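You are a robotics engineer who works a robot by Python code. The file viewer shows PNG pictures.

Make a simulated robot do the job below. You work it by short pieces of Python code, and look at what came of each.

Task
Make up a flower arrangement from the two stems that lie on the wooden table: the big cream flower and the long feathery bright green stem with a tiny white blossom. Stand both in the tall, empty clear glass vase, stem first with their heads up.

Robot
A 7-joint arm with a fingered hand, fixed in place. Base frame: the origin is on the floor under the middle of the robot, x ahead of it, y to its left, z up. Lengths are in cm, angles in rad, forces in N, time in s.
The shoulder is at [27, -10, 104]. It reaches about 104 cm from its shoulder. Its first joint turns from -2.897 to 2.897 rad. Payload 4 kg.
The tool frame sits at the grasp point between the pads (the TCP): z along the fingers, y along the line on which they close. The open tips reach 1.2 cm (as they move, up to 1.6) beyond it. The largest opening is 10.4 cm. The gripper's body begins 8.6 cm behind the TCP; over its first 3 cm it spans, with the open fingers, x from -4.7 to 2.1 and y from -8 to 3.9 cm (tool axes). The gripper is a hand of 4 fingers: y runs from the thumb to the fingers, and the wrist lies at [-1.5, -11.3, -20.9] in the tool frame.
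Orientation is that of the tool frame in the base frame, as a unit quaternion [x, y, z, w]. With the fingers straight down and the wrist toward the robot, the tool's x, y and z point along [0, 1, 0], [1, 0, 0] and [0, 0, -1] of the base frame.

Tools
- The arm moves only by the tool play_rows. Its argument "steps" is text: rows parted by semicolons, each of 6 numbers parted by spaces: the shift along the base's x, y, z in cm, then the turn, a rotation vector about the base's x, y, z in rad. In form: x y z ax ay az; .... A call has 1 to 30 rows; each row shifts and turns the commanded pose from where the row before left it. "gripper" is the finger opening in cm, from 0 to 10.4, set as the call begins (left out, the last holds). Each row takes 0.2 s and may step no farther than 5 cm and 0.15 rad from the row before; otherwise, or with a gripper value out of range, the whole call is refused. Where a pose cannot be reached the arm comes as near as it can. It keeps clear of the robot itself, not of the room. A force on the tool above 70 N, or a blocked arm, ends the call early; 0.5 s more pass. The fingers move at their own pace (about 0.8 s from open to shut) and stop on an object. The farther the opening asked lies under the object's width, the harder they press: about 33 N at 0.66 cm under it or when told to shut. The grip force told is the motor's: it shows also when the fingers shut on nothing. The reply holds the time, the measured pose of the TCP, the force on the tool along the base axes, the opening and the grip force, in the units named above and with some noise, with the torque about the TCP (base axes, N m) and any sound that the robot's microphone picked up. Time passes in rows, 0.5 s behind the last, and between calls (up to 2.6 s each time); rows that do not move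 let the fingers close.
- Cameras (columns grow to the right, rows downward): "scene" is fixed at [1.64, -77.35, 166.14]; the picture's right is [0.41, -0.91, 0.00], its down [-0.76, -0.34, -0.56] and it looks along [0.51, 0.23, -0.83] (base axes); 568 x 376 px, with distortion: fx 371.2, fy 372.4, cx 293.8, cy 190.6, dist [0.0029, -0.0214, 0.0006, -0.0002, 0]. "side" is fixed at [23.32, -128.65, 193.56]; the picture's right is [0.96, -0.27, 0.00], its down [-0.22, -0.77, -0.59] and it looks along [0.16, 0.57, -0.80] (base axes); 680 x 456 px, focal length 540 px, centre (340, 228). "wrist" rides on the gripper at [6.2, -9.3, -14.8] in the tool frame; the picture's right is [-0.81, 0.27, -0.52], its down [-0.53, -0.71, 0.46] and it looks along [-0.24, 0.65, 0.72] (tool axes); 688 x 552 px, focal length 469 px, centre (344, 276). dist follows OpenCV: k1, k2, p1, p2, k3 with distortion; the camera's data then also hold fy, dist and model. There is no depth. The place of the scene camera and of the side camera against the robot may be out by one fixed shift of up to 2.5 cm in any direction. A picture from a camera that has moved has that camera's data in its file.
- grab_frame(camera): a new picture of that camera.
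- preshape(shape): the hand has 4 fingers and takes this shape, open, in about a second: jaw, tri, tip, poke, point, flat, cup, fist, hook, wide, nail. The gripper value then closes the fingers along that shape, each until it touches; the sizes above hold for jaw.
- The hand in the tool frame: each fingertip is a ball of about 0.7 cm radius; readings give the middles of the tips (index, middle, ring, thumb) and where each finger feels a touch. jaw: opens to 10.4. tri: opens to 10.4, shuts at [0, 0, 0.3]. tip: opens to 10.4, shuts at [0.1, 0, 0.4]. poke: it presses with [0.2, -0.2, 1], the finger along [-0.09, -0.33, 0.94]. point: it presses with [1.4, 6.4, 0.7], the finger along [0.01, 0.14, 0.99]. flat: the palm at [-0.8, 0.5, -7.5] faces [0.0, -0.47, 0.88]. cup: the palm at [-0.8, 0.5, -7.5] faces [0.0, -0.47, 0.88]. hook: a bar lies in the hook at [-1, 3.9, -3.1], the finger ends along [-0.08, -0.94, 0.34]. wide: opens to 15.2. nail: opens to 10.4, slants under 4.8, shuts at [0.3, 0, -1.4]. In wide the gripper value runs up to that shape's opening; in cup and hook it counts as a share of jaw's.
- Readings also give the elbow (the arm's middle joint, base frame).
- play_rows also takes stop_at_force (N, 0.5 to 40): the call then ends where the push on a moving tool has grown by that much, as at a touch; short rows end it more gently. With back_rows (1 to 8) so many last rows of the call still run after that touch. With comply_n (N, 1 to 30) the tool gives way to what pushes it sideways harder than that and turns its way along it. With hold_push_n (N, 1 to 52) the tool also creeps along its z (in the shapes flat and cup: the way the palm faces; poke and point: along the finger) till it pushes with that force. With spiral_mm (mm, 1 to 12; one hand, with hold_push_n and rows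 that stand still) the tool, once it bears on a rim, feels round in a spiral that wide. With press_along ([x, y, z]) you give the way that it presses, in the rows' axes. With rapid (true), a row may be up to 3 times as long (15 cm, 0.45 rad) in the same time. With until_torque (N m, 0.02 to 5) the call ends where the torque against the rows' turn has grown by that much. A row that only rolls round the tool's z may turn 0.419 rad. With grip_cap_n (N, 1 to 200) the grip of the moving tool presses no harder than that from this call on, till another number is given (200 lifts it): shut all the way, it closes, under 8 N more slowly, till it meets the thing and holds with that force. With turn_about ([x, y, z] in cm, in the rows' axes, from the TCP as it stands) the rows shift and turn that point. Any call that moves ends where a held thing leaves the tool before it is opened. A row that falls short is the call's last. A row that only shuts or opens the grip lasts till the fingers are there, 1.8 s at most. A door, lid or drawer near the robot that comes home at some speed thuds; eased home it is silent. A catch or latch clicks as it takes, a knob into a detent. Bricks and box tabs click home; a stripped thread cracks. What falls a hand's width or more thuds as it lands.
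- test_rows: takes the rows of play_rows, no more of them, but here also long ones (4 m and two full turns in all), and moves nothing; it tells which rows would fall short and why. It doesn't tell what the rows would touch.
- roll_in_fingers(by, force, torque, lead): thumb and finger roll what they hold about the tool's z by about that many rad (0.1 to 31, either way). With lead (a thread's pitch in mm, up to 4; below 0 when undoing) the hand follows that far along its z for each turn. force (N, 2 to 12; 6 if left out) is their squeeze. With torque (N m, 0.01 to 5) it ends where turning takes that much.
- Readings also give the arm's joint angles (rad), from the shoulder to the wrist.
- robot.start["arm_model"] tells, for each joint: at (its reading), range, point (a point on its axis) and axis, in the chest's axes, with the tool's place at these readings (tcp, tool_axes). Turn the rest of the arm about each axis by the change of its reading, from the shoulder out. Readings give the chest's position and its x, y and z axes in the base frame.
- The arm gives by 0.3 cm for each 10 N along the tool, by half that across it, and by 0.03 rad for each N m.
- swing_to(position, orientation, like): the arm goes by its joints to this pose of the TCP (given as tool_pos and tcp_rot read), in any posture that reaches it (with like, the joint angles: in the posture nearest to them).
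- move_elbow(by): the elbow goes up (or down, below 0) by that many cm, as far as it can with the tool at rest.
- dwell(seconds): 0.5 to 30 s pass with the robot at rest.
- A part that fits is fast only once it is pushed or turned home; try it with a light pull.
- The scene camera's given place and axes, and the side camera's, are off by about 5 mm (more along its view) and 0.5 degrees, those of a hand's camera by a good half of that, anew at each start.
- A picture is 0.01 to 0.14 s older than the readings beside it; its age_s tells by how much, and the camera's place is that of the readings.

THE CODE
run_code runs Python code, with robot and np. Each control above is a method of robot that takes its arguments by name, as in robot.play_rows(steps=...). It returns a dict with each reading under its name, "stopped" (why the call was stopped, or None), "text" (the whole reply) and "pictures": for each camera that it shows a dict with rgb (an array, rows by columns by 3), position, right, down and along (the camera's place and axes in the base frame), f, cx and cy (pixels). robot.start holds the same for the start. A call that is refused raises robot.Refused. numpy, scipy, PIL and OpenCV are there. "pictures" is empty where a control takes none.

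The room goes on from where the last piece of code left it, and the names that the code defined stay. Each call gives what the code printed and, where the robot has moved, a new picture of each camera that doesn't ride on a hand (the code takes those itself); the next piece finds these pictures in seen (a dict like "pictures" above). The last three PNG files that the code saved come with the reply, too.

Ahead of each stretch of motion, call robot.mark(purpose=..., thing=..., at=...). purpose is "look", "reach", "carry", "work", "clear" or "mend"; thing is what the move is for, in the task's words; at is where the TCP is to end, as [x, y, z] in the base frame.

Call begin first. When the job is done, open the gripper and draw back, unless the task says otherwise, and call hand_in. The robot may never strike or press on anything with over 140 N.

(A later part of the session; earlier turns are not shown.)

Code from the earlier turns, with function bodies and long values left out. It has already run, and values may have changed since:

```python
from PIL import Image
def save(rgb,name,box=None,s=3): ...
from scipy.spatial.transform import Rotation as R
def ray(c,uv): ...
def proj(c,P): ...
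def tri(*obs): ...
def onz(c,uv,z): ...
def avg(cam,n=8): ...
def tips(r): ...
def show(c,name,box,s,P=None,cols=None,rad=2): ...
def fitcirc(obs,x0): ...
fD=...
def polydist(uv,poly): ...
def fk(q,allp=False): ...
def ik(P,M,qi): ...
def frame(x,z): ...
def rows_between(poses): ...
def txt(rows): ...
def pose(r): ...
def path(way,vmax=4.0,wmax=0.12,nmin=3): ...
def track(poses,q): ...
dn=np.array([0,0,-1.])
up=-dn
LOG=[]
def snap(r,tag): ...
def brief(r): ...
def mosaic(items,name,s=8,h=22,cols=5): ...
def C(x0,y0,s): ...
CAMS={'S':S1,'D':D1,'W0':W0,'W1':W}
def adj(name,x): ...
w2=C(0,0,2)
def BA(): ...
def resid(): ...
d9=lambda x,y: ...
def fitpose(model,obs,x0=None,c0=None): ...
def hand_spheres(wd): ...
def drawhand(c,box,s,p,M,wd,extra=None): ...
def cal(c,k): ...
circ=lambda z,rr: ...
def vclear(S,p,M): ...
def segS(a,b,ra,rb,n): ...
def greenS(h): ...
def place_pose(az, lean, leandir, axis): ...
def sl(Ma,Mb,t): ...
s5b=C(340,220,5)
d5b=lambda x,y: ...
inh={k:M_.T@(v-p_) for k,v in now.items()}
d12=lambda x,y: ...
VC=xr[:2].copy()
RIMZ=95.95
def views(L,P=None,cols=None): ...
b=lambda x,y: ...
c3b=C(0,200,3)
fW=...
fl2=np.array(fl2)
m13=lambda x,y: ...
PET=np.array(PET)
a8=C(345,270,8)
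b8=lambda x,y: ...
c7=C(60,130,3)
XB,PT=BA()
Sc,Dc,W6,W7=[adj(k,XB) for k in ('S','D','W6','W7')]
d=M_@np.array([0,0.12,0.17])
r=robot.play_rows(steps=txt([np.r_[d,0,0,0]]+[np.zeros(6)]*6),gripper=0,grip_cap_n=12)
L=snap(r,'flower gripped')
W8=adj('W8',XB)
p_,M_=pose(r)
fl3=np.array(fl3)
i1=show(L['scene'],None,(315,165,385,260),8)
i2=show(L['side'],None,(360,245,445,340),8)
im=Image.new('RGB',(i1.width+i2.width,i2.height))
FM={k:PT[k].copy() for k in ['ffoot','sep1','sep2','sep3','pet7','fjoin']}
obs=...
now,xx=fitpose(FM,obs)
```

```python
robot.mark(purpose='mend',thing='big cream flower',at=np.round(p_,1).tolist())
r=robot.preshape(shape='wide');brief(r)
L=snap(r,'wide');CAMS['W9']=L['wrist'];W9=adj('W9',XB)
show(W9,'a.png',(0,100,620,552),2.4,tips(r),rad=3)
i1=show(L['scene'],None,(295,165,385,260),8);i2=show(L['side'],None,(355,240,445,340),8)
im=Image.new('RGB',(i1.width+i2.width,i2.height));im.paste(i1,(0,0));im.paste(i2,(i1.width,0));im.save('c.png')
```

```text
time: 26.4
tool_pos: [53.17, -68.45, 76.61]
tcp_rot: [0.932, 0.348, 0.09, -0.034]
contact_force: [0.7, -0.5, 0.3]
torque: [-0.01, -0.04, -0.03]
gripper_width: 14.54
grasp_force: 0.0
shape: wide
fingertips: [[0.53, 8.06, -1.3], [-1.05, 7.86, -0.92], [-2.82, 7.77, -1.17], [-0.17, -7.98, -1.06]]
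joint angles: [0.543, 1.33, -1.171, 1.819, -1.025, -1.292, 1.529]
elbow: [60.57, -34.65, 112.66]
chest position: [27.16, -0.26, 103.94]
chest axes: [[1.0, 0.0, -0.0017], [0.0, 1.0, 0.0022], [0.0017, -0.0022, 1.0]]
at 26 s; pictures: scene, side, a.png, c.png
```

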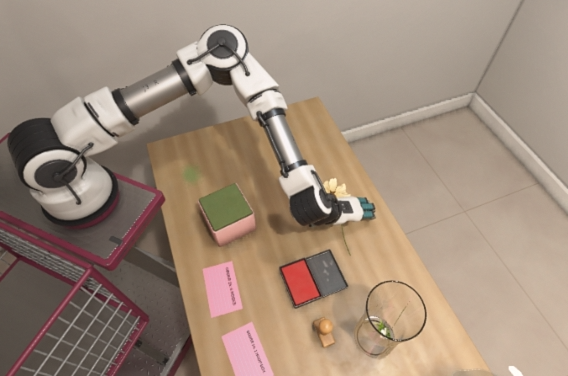

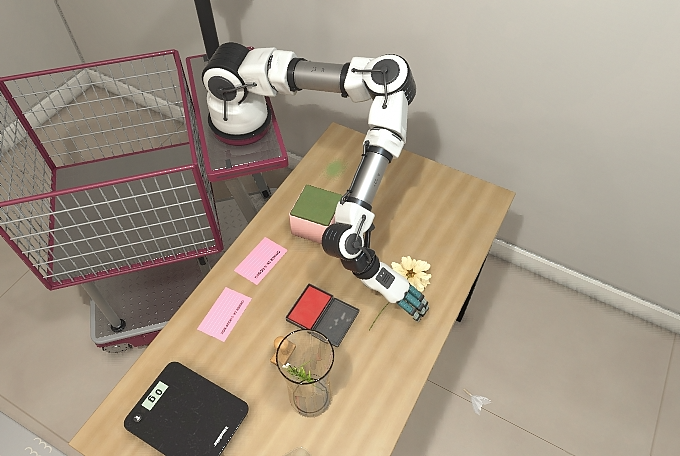

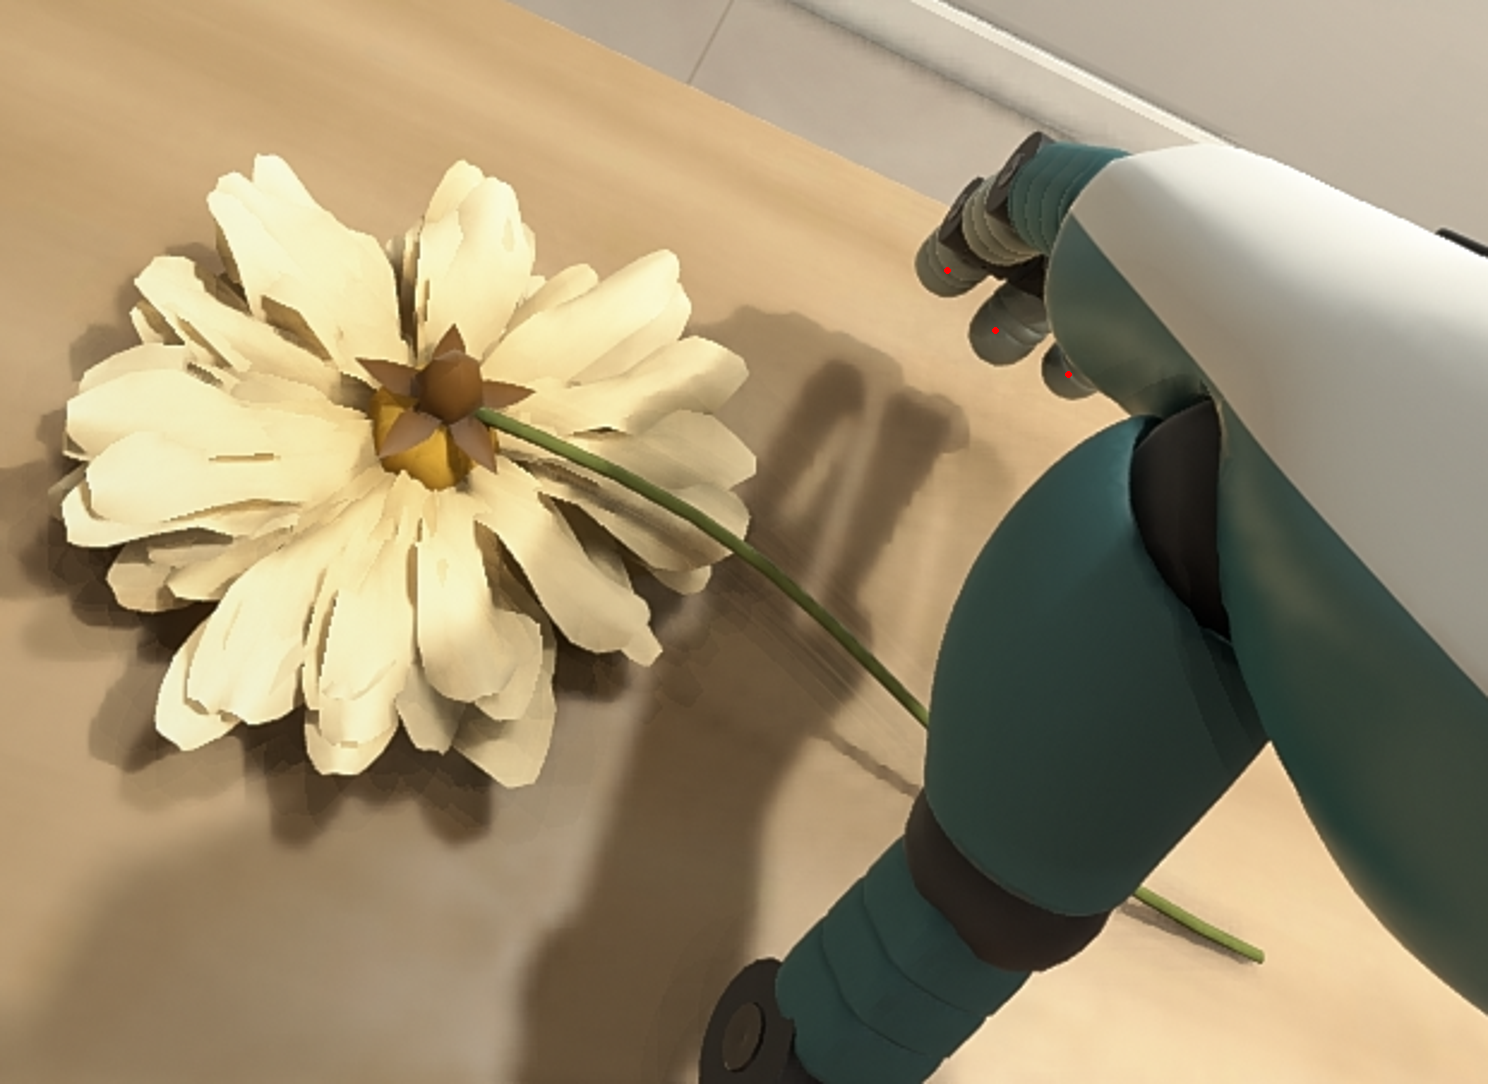

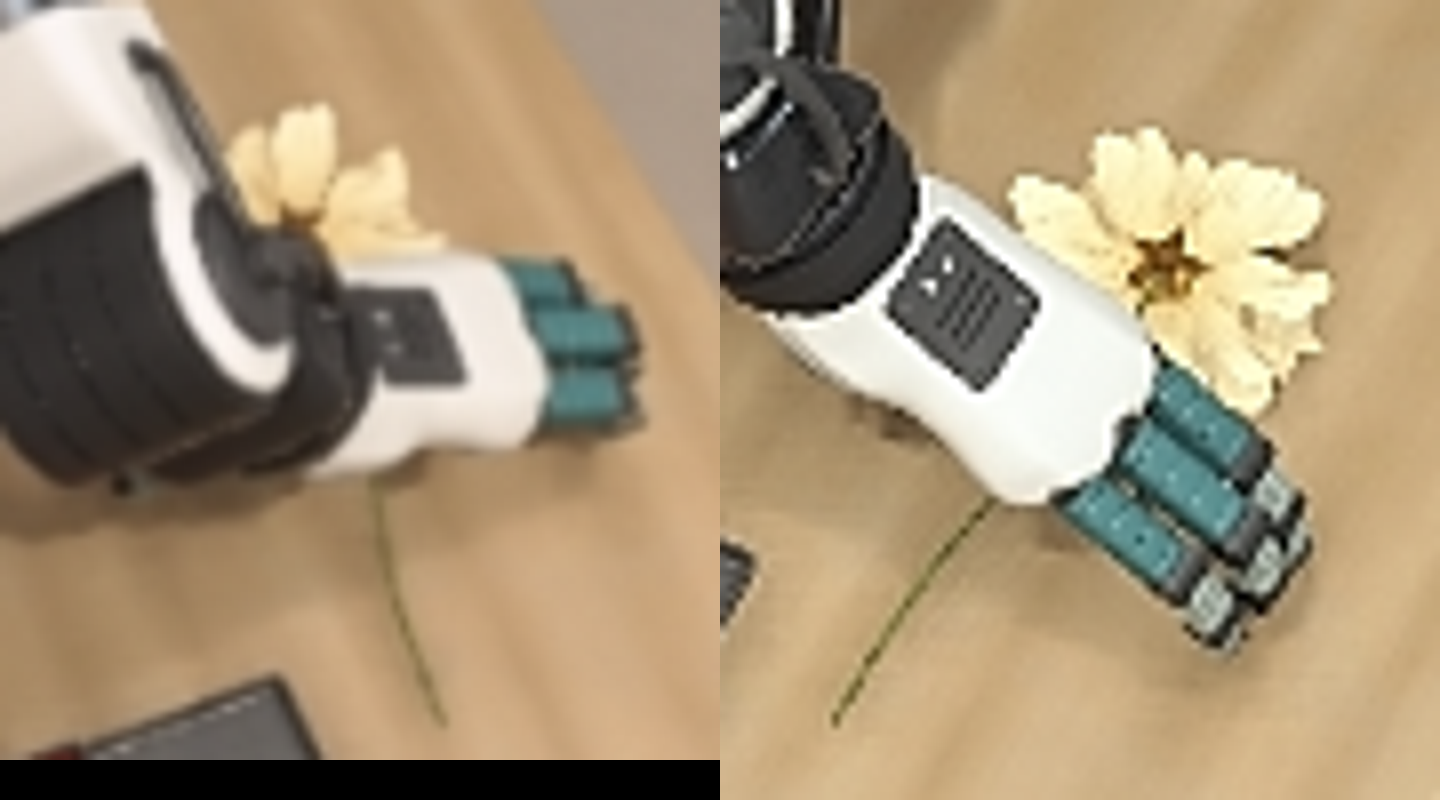

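```python
c9=C(0,100,2.4)
obs=[('ffoot',W9,c9(1264,958),1.5),('ffoot',Dc,C(355,240,8)(835-720,725),.6),('ffoot',Sc,C(295,165,8)(446,726),.6),('sep1',W9,c9(535,391),1.5),('sep2',W9,c9(495,473),1.5),('sep3',W9,c9(455,323),1.5),('pet7',W9,c9(520,787),3),('centre',Dc,C(355,240,8)(1167-720,264),.8)]
now,xx=fitpose(FM,obs);print(xx,np.degrees(xx[3:]))
c0=np.mean(list(FM.values()),0);Rf=R.from_rotvec(xx[3:]).as_matrix()
def moved_cam(c):  # an old picture, as if taken of the flower in its present pose
    c=dict(c);c['position']=Rf@(c['position']-c0)+c0+xx[:3]
    for k in ('right','down','along'): c[k]=Rf@c[k]
    return c
W6m,Dm=moved_cam(W6),moved_cam(Dc)
pairs=[((372,274),(267,154),(1222,180)),((322,330),(212,195),None),((555,277),(464,160),(1272,308)),((590,306),(505,181),None),((738,378),(672,251),(1210,525)),((742,410),(690,300),None),((795,500),(746,372),(1110,535)),((795,597),(755,465),(1015,568)),((778,650),(748,520),None),((690,780),(620,652),(850,560)),((568,917),(520,787),(714,455)),((430,921),(345,774),(708,335)),((280,900),(185,750),(728,238)),((205,745),(118,605),None),((130,632),(50,495),(925,115)),((165,520),(68,405),None),((238,388),(155,258),None),((650,377),(580,265),None),((495,884),(435,751),None)]
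HP=[]
for p6,p9,pd in pairs:
    o=[(W6m,c3b(*p6)),(W9,c9(*p9))]
    P,e=tri(*o);Q=tri(*(o+[(Dm,m13(*pd))])) if pd else None
    HP.append(P if Q is None or max(Q[1])>0.35 else Q[0]);print(P,e,Q)
HP=np.array(HP);cen=now['centre'];print(cen,now['ffoot'])
A=np.c_[HP[:,:2]-cen[:2],np.ones(len(HP))];co=np.linalg.lstsq(A,HP[:,2],rcond=None)[0];print(co)
uh=cen-now['ffoot'];uh[2]=0;uh/=np.linalg.norm(uh);Mh=frame(uh,dn);print(uh,(HP-cen)@Mh)
```

```text
res [-0.6  -1.16 -0.75 -1.95 -0.73 -1.34  0.87  0.55  0.97  0.36 -0.08  0.19
 -0.49  0.08 -0.14 -0.42]
[ 0.26 -0.95  0.18  0.03  0.02 -0.19] [  1.93   1.35 -11.04]
[ 64.39 -63.34  77.47] [0.03, 0.03] (array([ 64.34, -63.27,  77.64]), [0.04, 0.09, 0.09])
[ 63.64 -62.28  77.49] [0.03, 0.03] None
[ 63.54 -66.34  77.62] [0.01, 0.01] (array([ 63.53, -66.28,  77.75]), [0.03, 0.09, 0.11])
[ 62.82 -66.76  77.72] [0.05, 0.05] None
[ 60.7  -69.11  77.62] [0.05, 0.05] (array([ 60.67, -69.37,  77.16]), [0.1, 0.3, 0.37])
[ 60.18 -69.49  76.69] [0.06, 0.06] None
[ 58.12 -69.5   77.15] [0.0, 0.0] (array([ 58.08, -69.16,  77.71]), [0.03, 0.23, 0.21])
[ 56.41 -68.82  76.95] [0.01, 0.01] (array([ 56.42, -68.66,  77.23]), [0.01, 0.12, 0.11])
[ 55.63 -68.31  76.6 ] [0.03, 0.03] None
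[ 54.31 -65.41  76.87] [0.23, 0.23] (array([ 54.44, -66.01,  75.53]), [0.35, 0.39, 0.17])
[ 53.21 -63.25  76.05] [0.01, 0.01] (array([ 53.2 , -63.23,  76.1 ]), [0.02, 0.01, 0.03])
[ 54.28 -61.19  76.4 ] [0.01, 0.01] (array([ 54.25, -61.13,  76.64]), [0.07, 0.05, 0.05])
[ 55.58 -59.53  75.84] [0.03, 0.03] (array([ 55.54, -59.42,  76.63]), [0.1, 0.25, 0.16])
[ 58.18 -59.33  75.33] [0.03, 0.03] None
[ 60.26 -58.92  75.28] [0.07, 0.07] (array([ 60.14, -58.76,  76.41]), [0.07, 0.51, 0.5])
[ 61.7  -59.64  75.47] [0.1, 0.1] None
[ 63.3  -61.19  76.55] [0.1, 0.1] None
[ 61.35 -67.75  76.86] [0.01, 0.01] None
[ 54.23 -62.42  75.85] [0.01, 0.01] None
[ 59.14 -63.89  77.  ] [ 45.   -74.53  74.31]
[ 0.07 -0.14 76.69]
[0.8 0.6 0. ] [[ 4.53  2.63 -0.65]
 [ 4.57  1.42 -0.49]
 [ 2.08  4.55 -0.75]
 [ 1.22  4.51 -0.72]
 [-1.89  5.1  -0.62]
 [-2.53  5.09  0.31]
 [-4.02  3.57 -0.71]
 [-5.04  2.17 -0.23]
 [-5.46  1.42  0.4 ]
 [-4.77 -1.69  0.13]
 [-4.35 -4.1   0.9 ]
 [-2.24 -5.15  0.36]
 [-0.19 -5.74  0.36]
 [ 1.98 -4.22  1.67]
 [ 3.89 -3.3   1.72]
 [ 4.6  -1.86  1.52]
 [ 4.95  0.34  0.45]
 [-0.55  4.42  0.13]
 [-3.04 -4.12  1.15]]
at 26 s; pictures: none, as the robot has not moved
```

```python
hd=np.radians(48.9);xh=np.array([np.cos(hd),np.sin(hd),0]);Mh=frame(xh,dn)
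Mh=R.from_rotvec(xh*np.radians(-5)).as_matrix()@Mh
if Mh[2,1]<0: Mh=R.from_rotvec(xh*np.radians(10)).as_matrix()@Mh
print(Mh)
loc=(HP-cen)@Mh
Gh=cen+Mh@np.array([-0.2,-0.35,0]);Gh[2]=76.35
print(Gh);print((HP-Gh)@Mh)
p_,M_=pose(r)
rw,ps=path([(p_,M_),((p_+Gh)/2+[0,0,0.4],sl(M_,Mh,.6)),(Gh,Mh)],vmax=1.8,wmax=0.07)
tr=robot.test_rows(steps=txt(rw));print(len(rw),tr['text'])
robot.mark(purpose='mend',thing='big cream flower',at=np.round(Gh,1).tolist())
r=robot.play_rows(steps=txt(rw),gripper=12.8);brief(r)
L=snap(r,'around head');CAMS['W10']=L['wrist'];W10=adj('W10',XB)
show(W10,'a.png',(100,120,688,552),2.4,np.r_[HP,tips(r)],['blue']*len(HP)+['red']*4,rad=3)
p_,M_=pose(r);print(tips(r))
```

```text
[[ 0.66  0.75  0.07]
 [ 0.75 -0.65 -0.06]
 [ 0.    0.09 -1.  ]]
[ 58.75 -63.82  76.35]
[[ 4.09  3.96 -0.95]
 [ 4.37  2.77 -0.9 ]
 [ 1.29  5.33 -0.94]
 [ 0.46  5.11 -0.93]
 [-2.71  5.04 -0.84]
 [-3.33  4.82  0.08]
 [-4.47  3.12 -1.09]
 [-5.18  1.5  -0.75]
 [-5.43  0.62 -0.19]
 [-4.12 -2.24 -0.71]
 [-3.21 -4.57 -0.14]
 [-0.93 -5.11 -0.74]
 [ 1.2  -5.26 -0.75]
 [ 3.01 -3.45  0.73]
 [ 4.69 -2.16  0.88]
 [ 5.09 -0.59  0.83]
 [ 4.98  1.72 -0.05]
 [-1.25  4.58 -0.12]
 [-1.92 -4.34  0.12]]
6 every row is in reach
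fingertips at the last pose, as now bent (base frame): [[65.1, -68.7, 78.5], [63.8, -69.8, 78.1], [62.7, -71.1, 78.5], [52.3, -58.5, 77.0]]
time: 28.1
tool_pos: [58.62, -63.51, 76.45]
tcp_rot: [0.91, 0.413, 0.019, 0.038]
contact_force: [-0.5, 0.0, -0.2]
torque: [-0.01, 0.05, 0.02]
gripper_width: 12.87
grasp_force: 0.0
shape: wide
fingertips: [[0.57, 7.05, -0.49], [-1.05, 7.08, -0.34], [-2.7, 7.17, -0.67], [0.03, -7.03, -0.5]]
joint angles: [0.316, 1.349, -1.197, 1.977, -0.846, -1.227, 1.311]
elbow: [65.75, -26.39, 111.95]
joints allow a turn about the tool's z of: [3.84, -4.887]
chest position: [27.16, -0.22, 103.93]
chest axes: [[1.0, -0.0001, -0.0018], [0.0001, 1.0, 0.0018], [0.0018, -0.0018, 1.0]]
[[ 64.25 -67.68  77.54]
 [ 63.22 -68.93  77.39]
 [ 62.17 -70.21  77.72]
 [ 53.34 -58.85  76.35]]
at 28 s; pictures: scene, side, a.png
```

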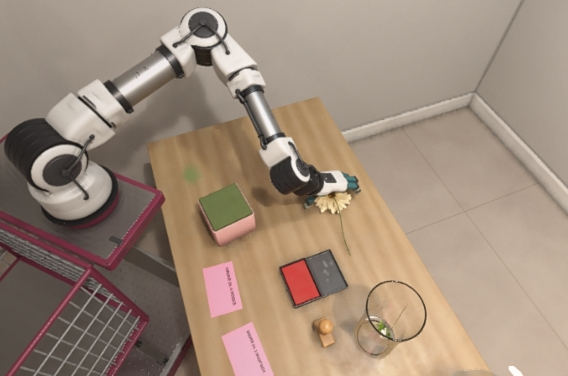

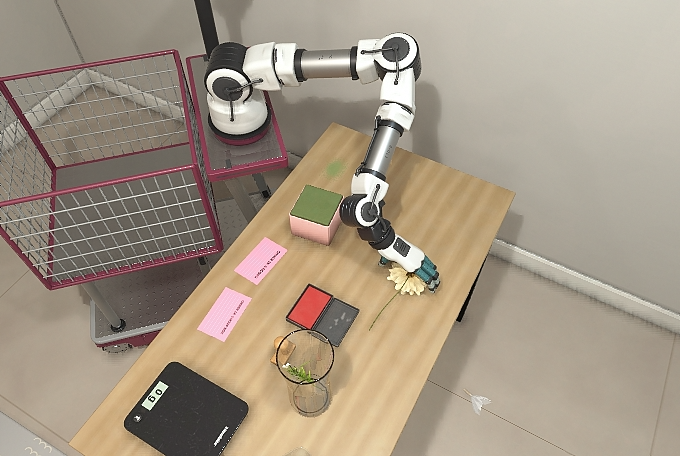

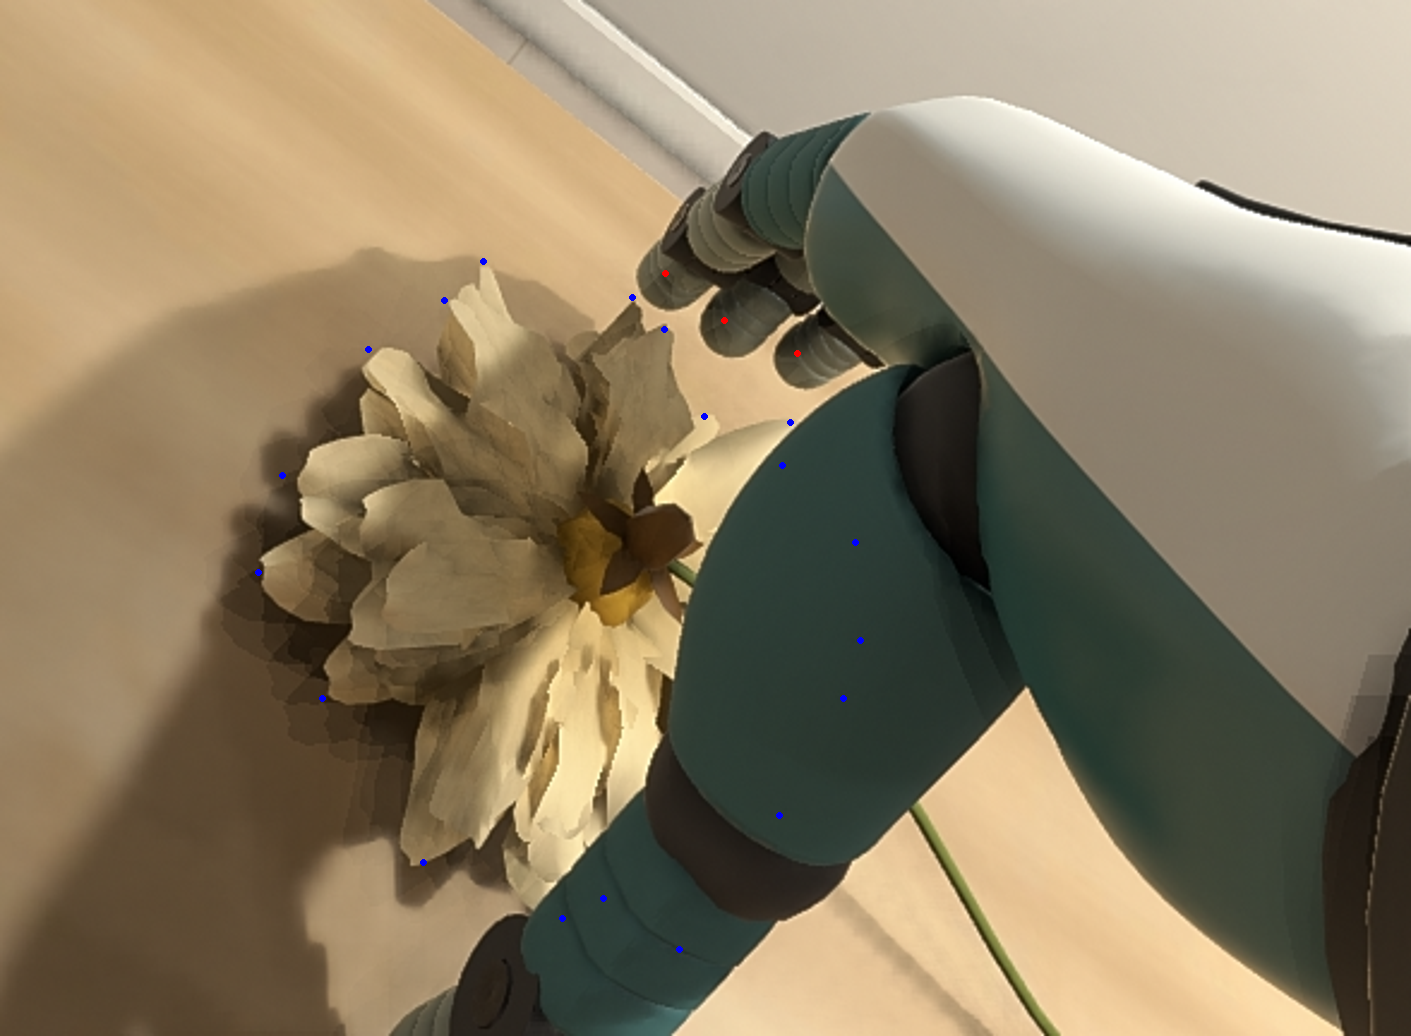

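```python
d=Gh+[0,0,-0.25]-p_
robot.mark(purpose='mend',thing='big cream flower',at=np.round(p_+d,1).tolist())
r=robot.play_rows(steps=txt([np.r_[d,0,0,0]]+[np.zeros(6)]*7),gripper=0,grip_cap_n=4);brief(r)
L=snap(r,'head held');CAMS['W11']=L['wrist'];W11=adj('W11',XB)
show(W11,'a.png',(100,120,688,552),2.4,np.r_[HP,tips(r)],['blue']*len(HP)+['red']*4,rad=3)
```

```text
time: 30.2
tool_pos: [58.75, -64.0, 76.02]
tcp_rot: [0.91, 0.413, 0.019, 0.038]
contact_force: [-0.8, 0.1, 0.8]
mean force: [0.01, -0.07, 0.98]
torque: [0.04, 0.03, 0.01]
gripper_width: 9.81
grasp_force: 4.2
shape: wide
fingertips: [[0.6, 5.61, 0.26], [-1.1, 5.11, 0.41], [-2.81, 4.97, 0.01], [0.04, -6.14, 0.15]]
touch: [[0.74, 4.65, -0.92], [-1.03, 4.54, 0.32], -, [0.11, -5.35, -0.41]]
joint angles: [0.323, 1.354, -1.19, 1.96, -0.846, -1.218, 1.316]
elbow: [65.3, -26.84, 111.84]
joints allow a turn about the tool's z of: [3.84, -5.061]
chest position: [27.16, -0.22, 103.93]
chest axes: [[1.0, 0.0, -0.0017], [0.0, 1.0, 0.0018], [0.0017, -0.0018, 1.0]]
at 30 s; pictures: scene, side, a.png
```

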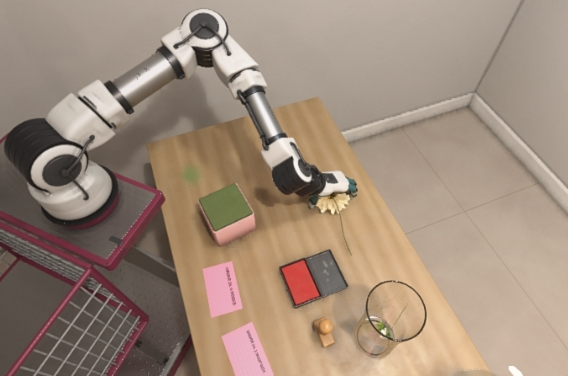

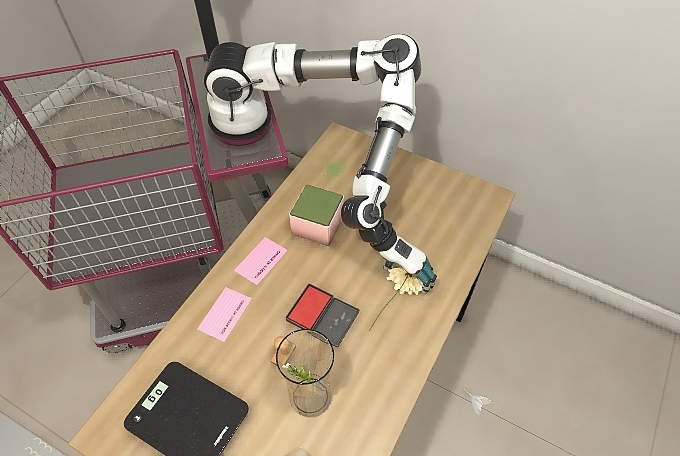

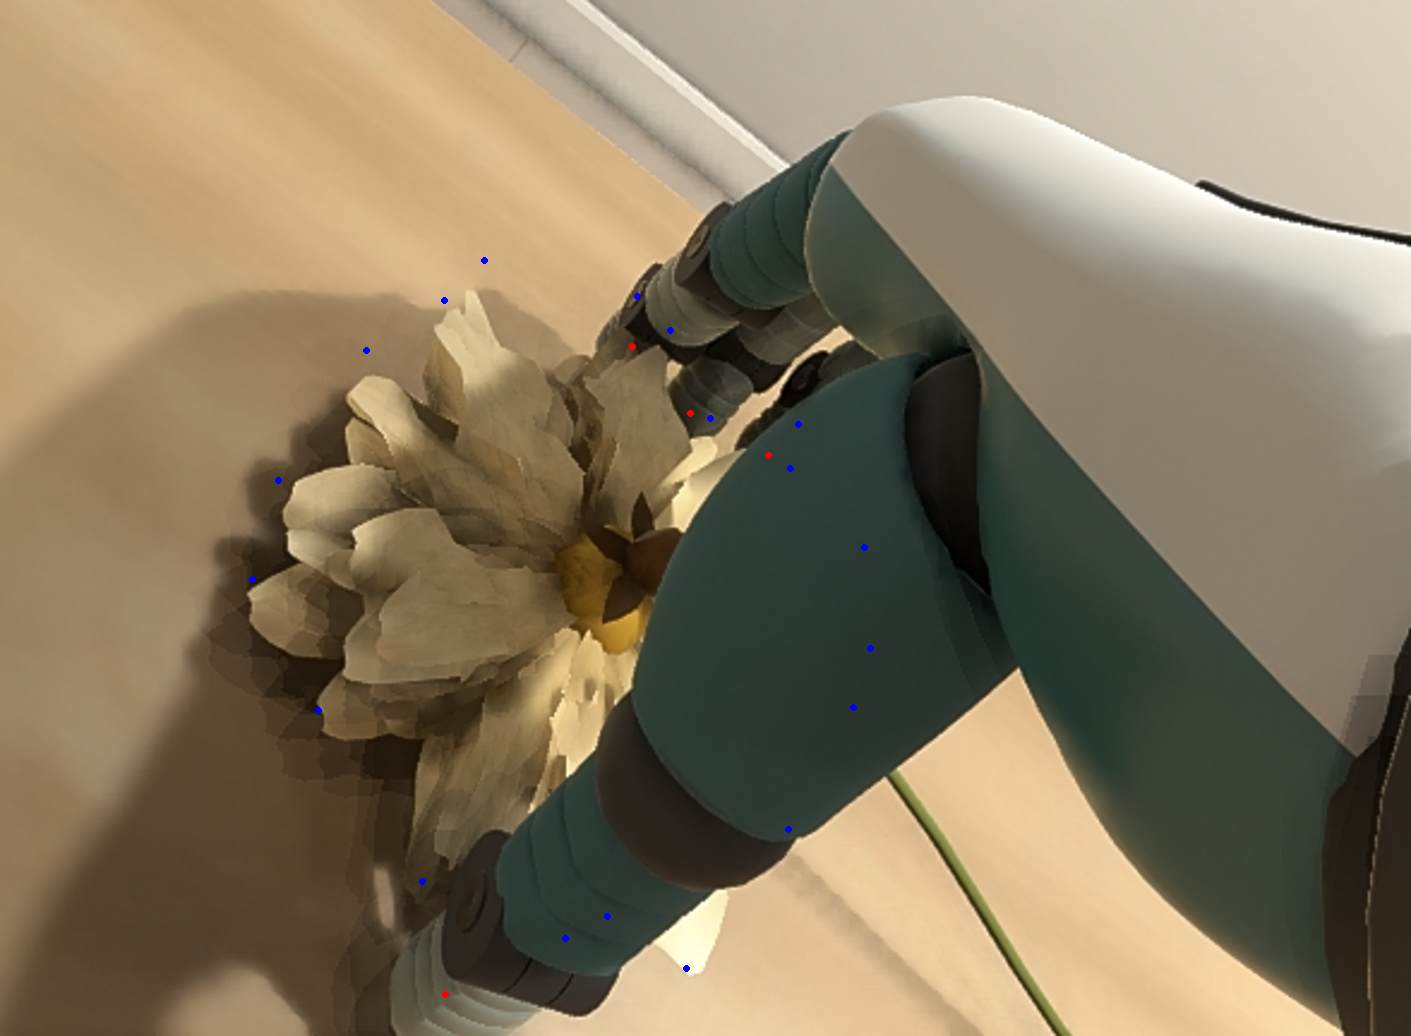

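```python
p_,M_=pose(r)
c11=C(100,120,2.4)
FM2={k:now[k] for k in now if not k.startswith('p') or k=='pet7'}
for i,P in enumerate(HP): FM2['h%d'%i]=P
obs=[('sep3',W11,c11(643,494),2),('h0',W11,c11(471,290),2),('h14',W11,c11(249,598),2),('h13',W11,c11(322,722),3),('h10',W11,c11(693,973),2),('h3',W11,c11(658,350),3),('ffoot',Dc,(369.3,330.3),.8),('ffoot',Sc,(351,254.6),.8)]
now2,xx=fitpose(FM2,obs);print(xx)
fin={k:M_.T@(v-p_) for k,v in now2.items()}
print(fin['ffoot'],fin['centre'])
# green in vase
Wr=cal([l for l in LOG if l['tag']=='green released'][0]['wrist'],'W')
obs=[('blossom',Sc,a8(305,500),1),('blossom',Dc,b8(930,365),1),('leaf',Sc,a8(520,245),1.5),('leaf',Dc,b8(1150,315),2),('leaf',Wr,w2(606,742),2),('gfoot',Dc,b8(1240,566),2)]
pr,Mr=pose([l for l in LOG if l['tag']=='green in vase'][0]['r'])
gm={k:pr+Mr@v+[0,0,-8] for k,v in inh.items()}
gnow,xx=fitpose(gm,obs,x0=np.array([-1,0,0,0,-0.3,-0.7]))
for k in gnow: print(k,gnow[k])
GV=greenS(gnow)
stemS=np.array([np.r_[fin['s%d'%i]*(1-t)+fin['s%d'%(i+1)]*t,0.2] for i in range(11) for t in (0,.5)]+[np.r_[fin['ffoot'],.2]])
headS=np.array([np.r_[fin['h%d'%i],0.0] for i in range(len(HP))])
def fpose(az,pitch,roll):
    z=np.array([np.cos(az)*np.cos(pitch),np.sin(az)*np.cos(pitch),-np.sin(pitch)]);M=frame(up,z)
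    return R.from_rotvec(z*roll).as_matrix()@M
for roll in (-0.1,-0.2,-0.28):
  M=fpose(np.radians(-90),np.radians(17),roll);print(roll,'foot',M@fin['ffoot'],'g',M.T@dn)
  for z in (100,99,98,97):
    best=max((vclear(headS,np.r_[VC+[dx,dy],z],M).min(),dx,dy) for dx in np.arange(-1,1.1,.2) for dy in (-1,-.5,0,0.5))
    p=np.r_[VC+best[1:],z];Ps=p+stemS[:,:3]@M.T;Ph=p+headS[:,:3]@M.T
    print('  ',z,np.round(best,2),'maxr below rim',np.hypot(*(Ph[Ph[:,2]<RIMZ+.3,:2]-VC).T).max().round(2),'hand',vclear(hand_spheres(9.8),p,M).min().round(2),vclear(hand_spheres(12.5),p,M).min().round(2),'stem-vase',vclear(stemS,p,M).min().round(2),'stem-green',(np.linalg.norm(Ps[:,None]-GV[None,:,:3],axis=2)-GV[:,3]-.2).min().round(2))
```

```text
res [-1.88 -1.51  0.62 -0.88  1.28  0.92  0.22  0.93 -0.21  0.04 -0.26 -0.1
 -0.94 -0.13 -0.24  0.65]
[-0.07 -0.2  -0.39  0.01  0.04  0.01]
[-17.25  -3.4    1.4 ] [ 0.15  0.33 -0.49]
res [ 1.47  0.01 -1.03 -1.38  1.52  0.38  1.73 -0.14  0.75  0.36  0.73  0.06]
gfoot [ 31.4  -86.58  75.78]
gstart [ 28.07 -86.25  82.32]
blossom [ 23.91 -85.42  93.19]
leaf [ 29.73 -87.94  97.76]
leafnear [ 24.68 -86.86  91.8 ]
-0.1 foot [  1.66   3.78 -17.15] g [-0.95 -0.1   0.29]
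   100 [ 1.05 -0.4  -1.  ] maxr below rim 2.67 hand 1.24 2.16 stem-vase 0.6 stem-green 1.08
   99 [ 0.41  0.4  -1.  ] maxr below rim 4.69 hand 0.04 0.9 stem-vase 0.25 stem-green 1.46
   98 [ 0.38 -0.8  -1.  ] maxr below rim 6.06 hand 0.4 0.65 stem-vase 0.86 stem-green 0.55
   97 [ 0.23 -0.4   0.  ] maxr below rim 5.78 hand -0.45 0.22 stem-vase -0.12 stem-green 1.34
-0.2 foot [ -0.09   3.8  -17.23] g [-0.94 -0.19  0.29]
   100 [ 1.28 -0.   -1.  ] maxr below rim 3.89 hand 1.71 2.14 stem-vase 0.86 stem-green 0.51
   99 [ 0.64  0.4  -1.  ] maxr below rim 4.32 hand 0.64 1.48 stem-vase 0.89 stem-green 0.59
   98 [ 0.28 -0.6  -1.  ] maxr below rim 5.96 hand 0.06 0.19 stem-vase 0.87 stem-green 0.03
   97 [ 0.32 -0.4  -1.  ] maxr below rim 5.84 hand -0.73 -0.27 stem-vase 0.97 stem-green -0.01
-0.28 foot [ -1.5    3.78 -17.17] g [-0.92 -0.26  0.29]
   100 [ 1.35  0.2  -1.  ] maxr below rim 3.76 hand 1.59 1.73 stem-vase 0.59 stem-green 0.12
   99 [ 0.87  0.2  -1.  ] maxr below rim 4.14 hand 0.6 1.0 stem-vase 0.64 stem-green 0.1
   98 [ 0.26 -0.4  -1.  ] maxr below rim 5.94 hand -0.35 -0.11 stem-vase 0.4 stem-green -0.19
   97 [ 0.23 -1.    0.  ] maxr below rim 6.62 hand -0.62 -0.65 stem-vase -0.24 stem-green 0.42
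at 30 s; pictures: none, as the robot has not moved
```

```python
Mv=fpose(np.radians(-90),np.radians(15.5),-0.17)
Pv2=np.r_[VC+[0.2,-0.7],99.4]
Pab=np.r_[VC+[0.2,-1.0],117.0]
FS=np.r_[stemS,headS]
way=[(p_,M_),(p_+[0,0,6],sl(M_,Mv,0.06)),(np.array([53,-69,100.]),sl(M_,Mv,0.55)),(np.array([40,-79,115.5]),sl(M_,Mv,0.92)),(Pab,Mv)]
rw,ps=path(way,vmax=3.5,wmax=0.11)
t=track(ps,np.array(r['joint angles']))
for (p,M),q in zip(ps,t): print(p,p+M@fin['ffoot'],round(vclear(FS,p,M).min(),1),q)
tr=robot.test_rows(steps=txt(rw));print(len(rw),tr['text'])
print(Pv2+Mv@fin['ffoot'],vclear(hand_spheres(9.8),Pv2,Mv).min(),vclear(hand_spheres(12.5),Pv2,Mv).min(),vclear(FS,Pv2,Mv).min())
```

```text
[ 58.75 -64.    76.02] [ 44.93 -74.83  74.28] 15.9 [ 0.32  1.36 -1.19  1.95 -0.84 -1.21  1.32  0.  ]
[ 58.75 -64.    77.31] [ 44.73 -74.54  75.42] 15.7 [ 0.32  1.34 -1.2   1.97 -0.84 -1.21  1.33  0.  ]
[ 58.75 -64.    79.93] [ 44.35 -73.94  77.68] 15.6 [ 0.3   1.29 -1.22  2.01 -0.84 -1.2   1.36  0.  ]
[ 58.74 -64.01  82.92] [ 43.78 -72.91  80.05] 15.9 [ 0.27  1.24 -1.24  2.05 -0.81 -1.18  1.39  0.  ]
[ 58.6  -64.13  85.3 ] [ 43.13 -71.75  81.59] 16.2 [ 0.25  1.2  -1.26  2.1  -0.74 -1.15  1.43  0.  ]
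[ 58.32 -64.39  87.38] [ 42.51 -70.72  82.78] 16.5 [ 0.22  1.17 -1.27  2.14 -0.67 -1.12  1.46  0.  ]
[ 57.9  -64.76  89.23] [ 41.93 -69.8   83.68] 16.9 [ 0.2   1.15 -1.27  2.18 -0.59 -1.09  1.49  0.  ]
[ 57.37 -65.23  90.92] [ 41.43 -69.01  84.37] 17.1 [ 0.18  1.13 -1.28  2.21 -0.51 -1.05  1.52  0.  ]
[ 56.73 -65.79  92.49] [ 41.   -68.34  84.93] 17.4 [ 0.16  1.12 -1.29  2.23 -0.43 -1.02  1.55  0.  ]
[ 56.02 -66.41  94.01] [ 40.68 -67.8   85.41] 17.6 [ 0.15  1.11 -1.29  2.24 -0.34 -0.97  1.58  0.  ]
[ 55.23 -67.09  95.55] [ 40.46 -67.38  85.91] 17.8 [ 0.13  1.11 -1.3   2.25 -0.26 -0.92  1.62  0.  ]
[ 54.4  -67.81  97.14] [ 40.36 -67.09  86.49] 17.9 [ 0.11  1.1  -1.31  2.26 -0.18 -0.86  1.65  0.  ]
[ 53.53 -68.55  98.87] [ 40.38 -66.93  87.23] 18.0 [ 0.1   1.1  -1.33  2.25 -0.1  -0.79  1.68  0.  ]
[ 52.63 -69.31 100.8 ] [ 40.5  -66.9   88.21] 18.0 [ 0.08  1.09 -1.35  2.24 -0.02 -0.72  1.71  0.  ]
[ 51.49 -70.25 103.06] [ 40.52 -67.16  89.59] 17.6 [ 0.07  1.08 -1.38  2.22  0.04 -0.63  1.74  0.  ]
[ 50.09 -71.37 105.55] [ 40.4  -67.76  91.25] 16.8 [ 0.06  1.08 -1.41  2.19  0.1  -0.54  1.77  0.  ]
[ 48.46 -72.65 108.09] [ 40.15 -68.65  93.05] 15.6 [ 0.07  1.07 -1.45  2.15  0.16 -0.45  1.79  0.  ]
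[ 46.64 -74.06 110.51] [ 39.77 -69.82  94.83] 14.2 [ 0.09  1.08 -1.48  2.1   0.21 -0.35  1.82  0.  ]
[ 44.65 -75.58 112.65] [ 39.29 -71.24  96.42] 12.8 [ 0.12  1.09 -1.52  2.04  0.27 -0.26  1.85  0.  ]
[ 42.52 -77.17 114.35] [ 38.7  -72.89  97.66] 11.2 [ 0.16  1.12 -1.55  1.98  0.32 -0.16  1.88  0.  ]
[ 40.28 -78.8  115.42] [ 38.02 -74.73  98.4 ] 9.6 [ 0.22  1.15 -1.58  1.92  0.38 -0.06  1.93  0.  ]
[ 37.76 -80.55 116.02] [ 36.27 -76.64  98.88] 7.3 [ 0.28  1.15 -1.57  1.87  0.4  -0.03  1.95  0.  ]
[ 34.77 -82.53 116.53] [ 33.93 -78.79  99.31] 4.8 [ 0.36  1.14 -1.56  1.82  0.41 -0.01  1.96  0.  ]
[ 31.49 -84.64 116.87] [ 31.3  -81.09  99.59] 3.3 [ 0.44  1.14 -1.54  1.76  0.42 -0.    1.97  0.  ]
[ 29.21 -86.1  116.99] [ 29.44 -82.68  99.68] 3.8 [ 0.51  1.14 -1.52  1.72  0.43  0.01  1.98  0.  ]
[ 28.08 -86.82 117.  ] [ 28.51 -83.47  99.68] 4.3 [ 0.54  1.14 -1.52  1.7   0.43  0.02  1.99  0.  ]
25 every row is in reach
fingertips at the last pose, as now bent (base frame): [[22.7, -87.7, 118.4], [22.9, -87.3, 116.7], [22.8, -86.5, 115.2], [34.1, -86.8, 116.0]]
[ 28.51 -83.17  82.08] 0.8785153311183709 1.730405804938973 0.8241251389239683
at 30 s; pictures: scene, side
```

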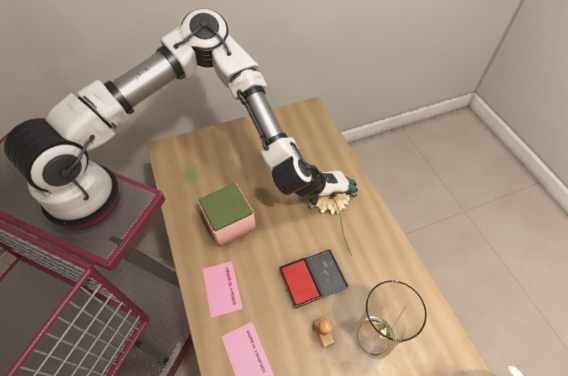

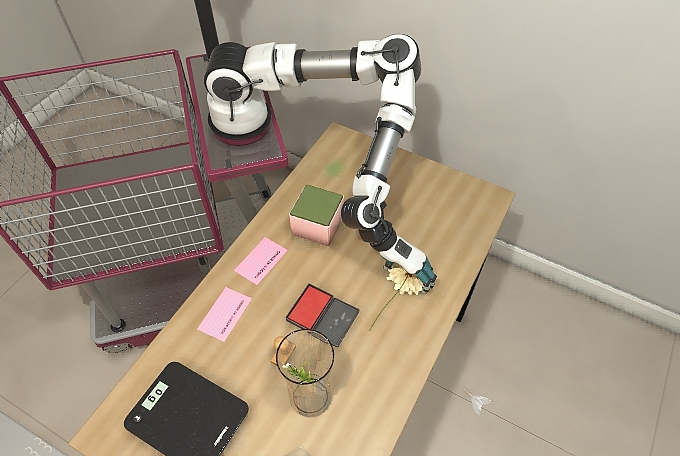

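```python
robot.mark(purpose='carry',thing='big cream flower',at=np.round(Pv2,1).tolist())
r=robot.play_rows(steps=txt(rw));brief(r)
L=snap(r,'flower over vase');p_,M_=pose(r)
Pf_=p_+np.r_[stemS[::2,:3],headS[:,:3]]@M_.T
cols=['red']*len(stemS[::2])+['blue']*len(headS)
show(cal(L['wrist'],'W'),'a.png',(0,0,688,552),2,Pf_,cols)
i1=show(cal(L['scene'],'S'),None,(340,220,500,376),5,Pf_,cols);i2=show(cal(L['side'],'D'),None,(240,250,380,420),5,Pf_,cols)
im=Image.new('RGB',(i1.width+i2.width,i2.height));im.paste(i1,(0,0));im.paste(i2,(i1.width,0));im.save('c.png')
```

```text
time: 35.7
tool_pos: [28.03, -86.87, 117.0]
tcp_rot: [0.608, -0.514, 0.389, 0.464]
contact_force: [0.0, -0.1, 0.2]
torque: [-0.02, 0.01, -0.01]
gripper_width: 9.03
grasp_force: 4.0
shape: wide
fingertips: [[0.62, 4.83, 0.44], [-1.11, 4.56, 0.48], [-2.83, 4.53, -0.03], [0.01, -5.49, 0.31]]
touch: [-, [-1.06, 4.04, 0.46], -, [0.1, -4.66, -0.03]]
joint angles: [0.534, 1.136, -1.52, 1.703, 0.494, 0.016, 1.927]
elbow: [58.22, -33.06, 121.64]
joints allow a turn about the tool's z of: [4.538, -3.491]
chest position: [27.15, -0.26, 103.94]
chest axes: [[1.0, 0.0, -0.0016], [0.0, 1.0, 0.0022], [0.0016, -0.0022, 1.0]]
at 36 s; pictures: scene, side, a.png, c.png
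```

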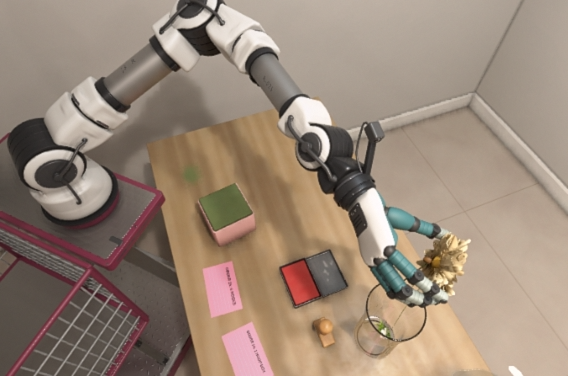

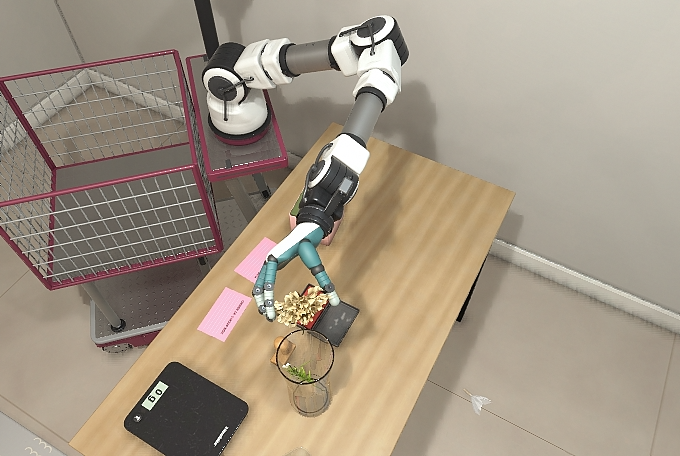

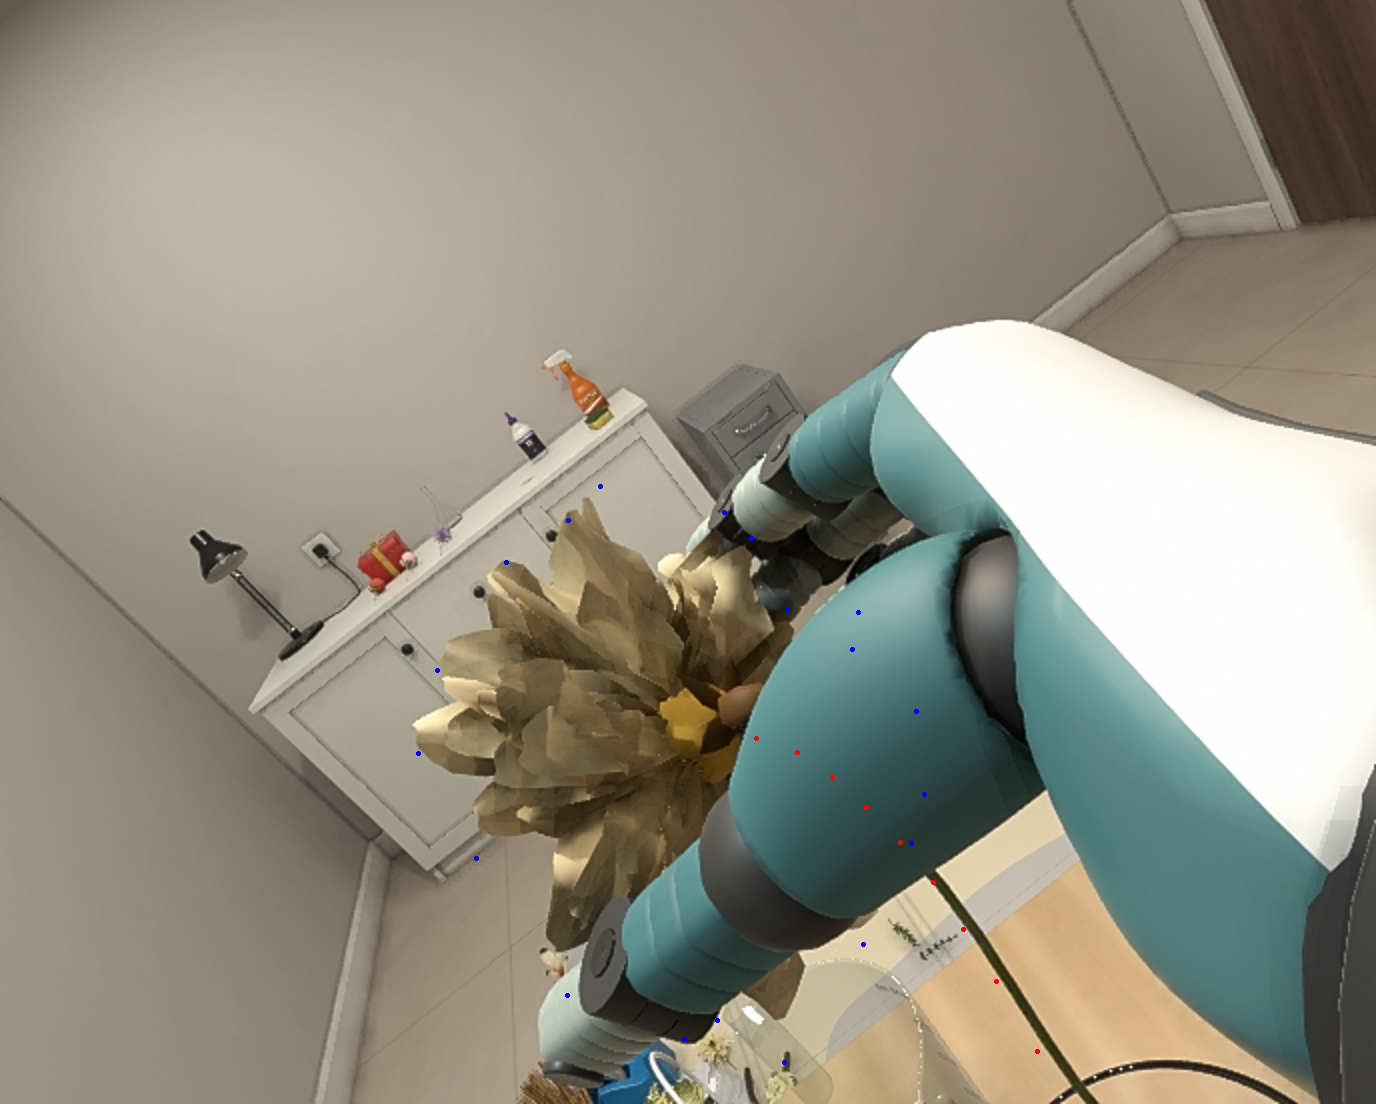

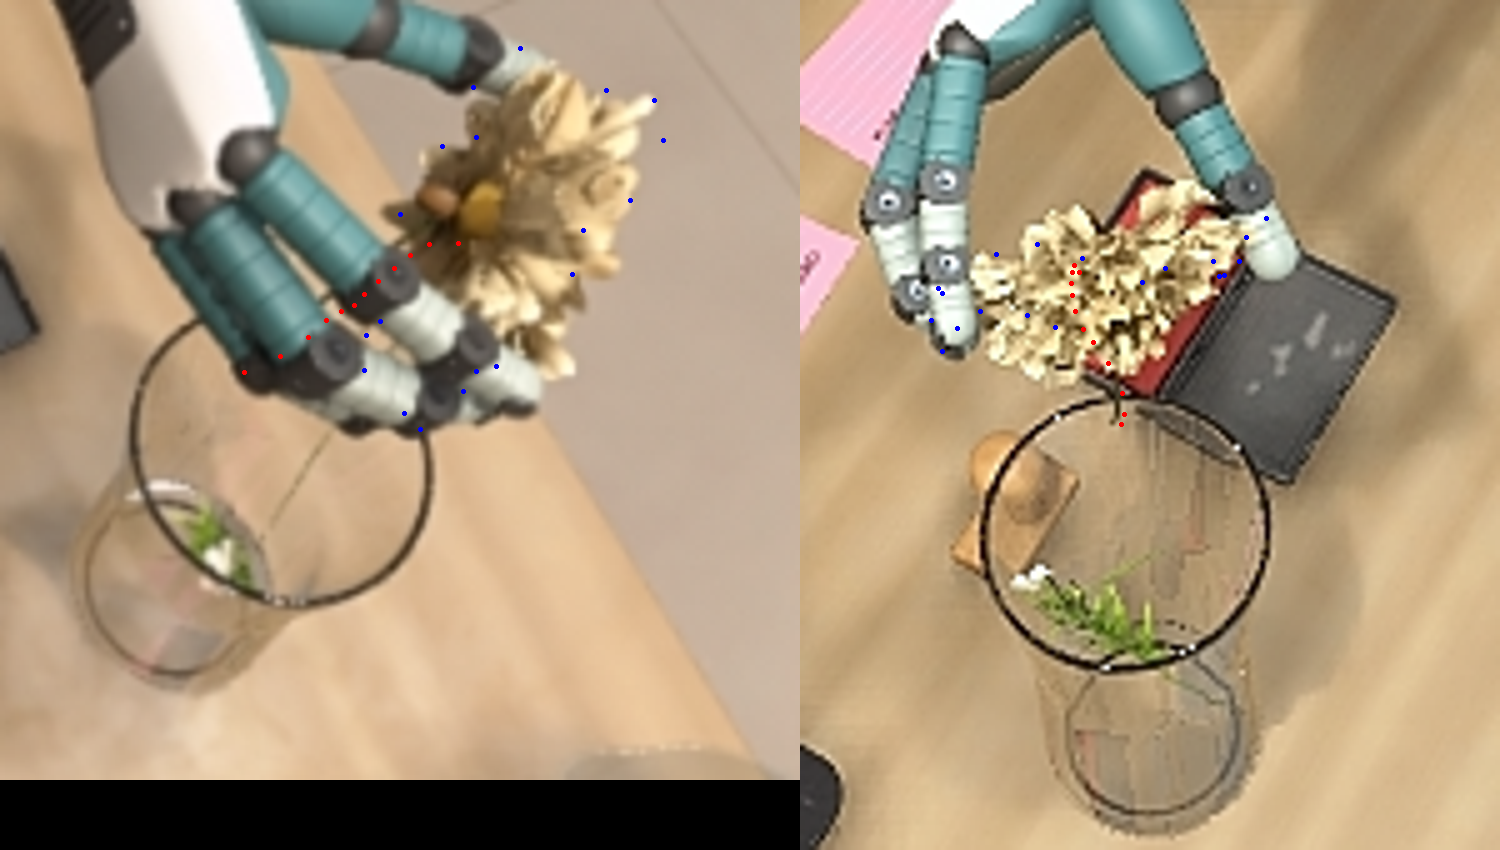

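```python
Wn=cal(L['wrist'],'W')
mdl={k:p_+M_@v for k,v in fin.items()}
obs=[('h0',Wn,w2(587,497),2),('h14',Wn,w2(414,724),2),('h13',Wn,w2(476,820),3),('h12',Wn,w2(553,948),3),('h10',Wn,w2(790,1017),3),('h16',Wn,w2(495,565),4),('ffoot',Dc,d5b(1112,424),.7),('h14',Sc,s5b(655,97),1),('h0',Sc,s5b(572,376),1.5),('s10',Wn,w2(1095,1104),15)]
now3,xx=fitpose(mdl,obs);print(xx,np.degrees(M_.T@xx[3:]))
fin3={k:M_.T@(v-p_) for k,v in now3.items()}
stemS=np.array([np.r_[fin3['s%d'%i]*(1-t)+fin3['s%d'%(i+1)]*t,0.2] for i in range(11) for t in (0,.5)]+[np.r_[fin3['ffoot'],.2]])
headS=np.array([np.r_[fin3['h%d'%i],0.0] for i in range(len(HP))]);FS=np.r_[stemS,headS]
print(now3['ffoot'],now3['centre'],fin3['ffoot'],fin3['centre']);print(headS[:,:3])
Pf_=p_+np.r_[stemS[::2,:3],headS[:,:3]]@M_.T
show(Wn,'a.png',(150,200,688,552),2,Pf_,cols)
i1=show(cal(L['scene'],'S'),None,(340,220,500,376),5,Pf_,cols);i2=show(cal(L['side'],'D'),None,(240,250,380,420),5,Pf_,cols)
im=Image.new('RGB',(i1.width+i2.width,i2.height));im.paste(i1,(0,0));im.paste(i2,(i1.width,0));im.save('c.png')
```

```text
res [-0.24 -2.42  1.31  0.74  0.33  0.91  3.8  -1.26 -0.92  0.76  0.56 -1.35
  1.99 -0.16  2.12  3.81  5.16 -7.95  1.69  2.74]
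[-0.5  -0.51  0.11  0.02 -0.05  0.12] [ 7.55 -0.14  0.95]
[ 28.38 -83.57  99.91] [ 27.15 -87.05 117.43] [-17.04  -3.28   1.38] [0.3  0.94 0.06]
[[ 4.19  4.51  0.4 ]
 [ 4.47  3.33  0.26]
 [ 1.38  5.86  0.58]
 [ 0.55  5.64  0.54]
 [-2.62  5.55  0.55]
 [-3.26  5.18  1.41]
 [-4.37  3.7  -0.06]
 [-5.08  2.05 -0.  ]
 [-5.34  1.09  0.39]
 [-4.01 -1.65 -0.57]
 [-3.1  -4.04 -0.37]
 [-0.8  -4.47 -1.  ]
 [ 1.33 -4.62 -0.99]
 [ 3.1  -3.08  0.8 ]
 [ 4.77 -1.84  1.2 ]
 [ 5.16 -0.28  1.42]
 [ 5.06  2.15  0.93]
 [-1.18  4.98  1.22]
 [-1.81 -3.86 -0.04]]
at 36 s; pictures: a.png, c.png
```

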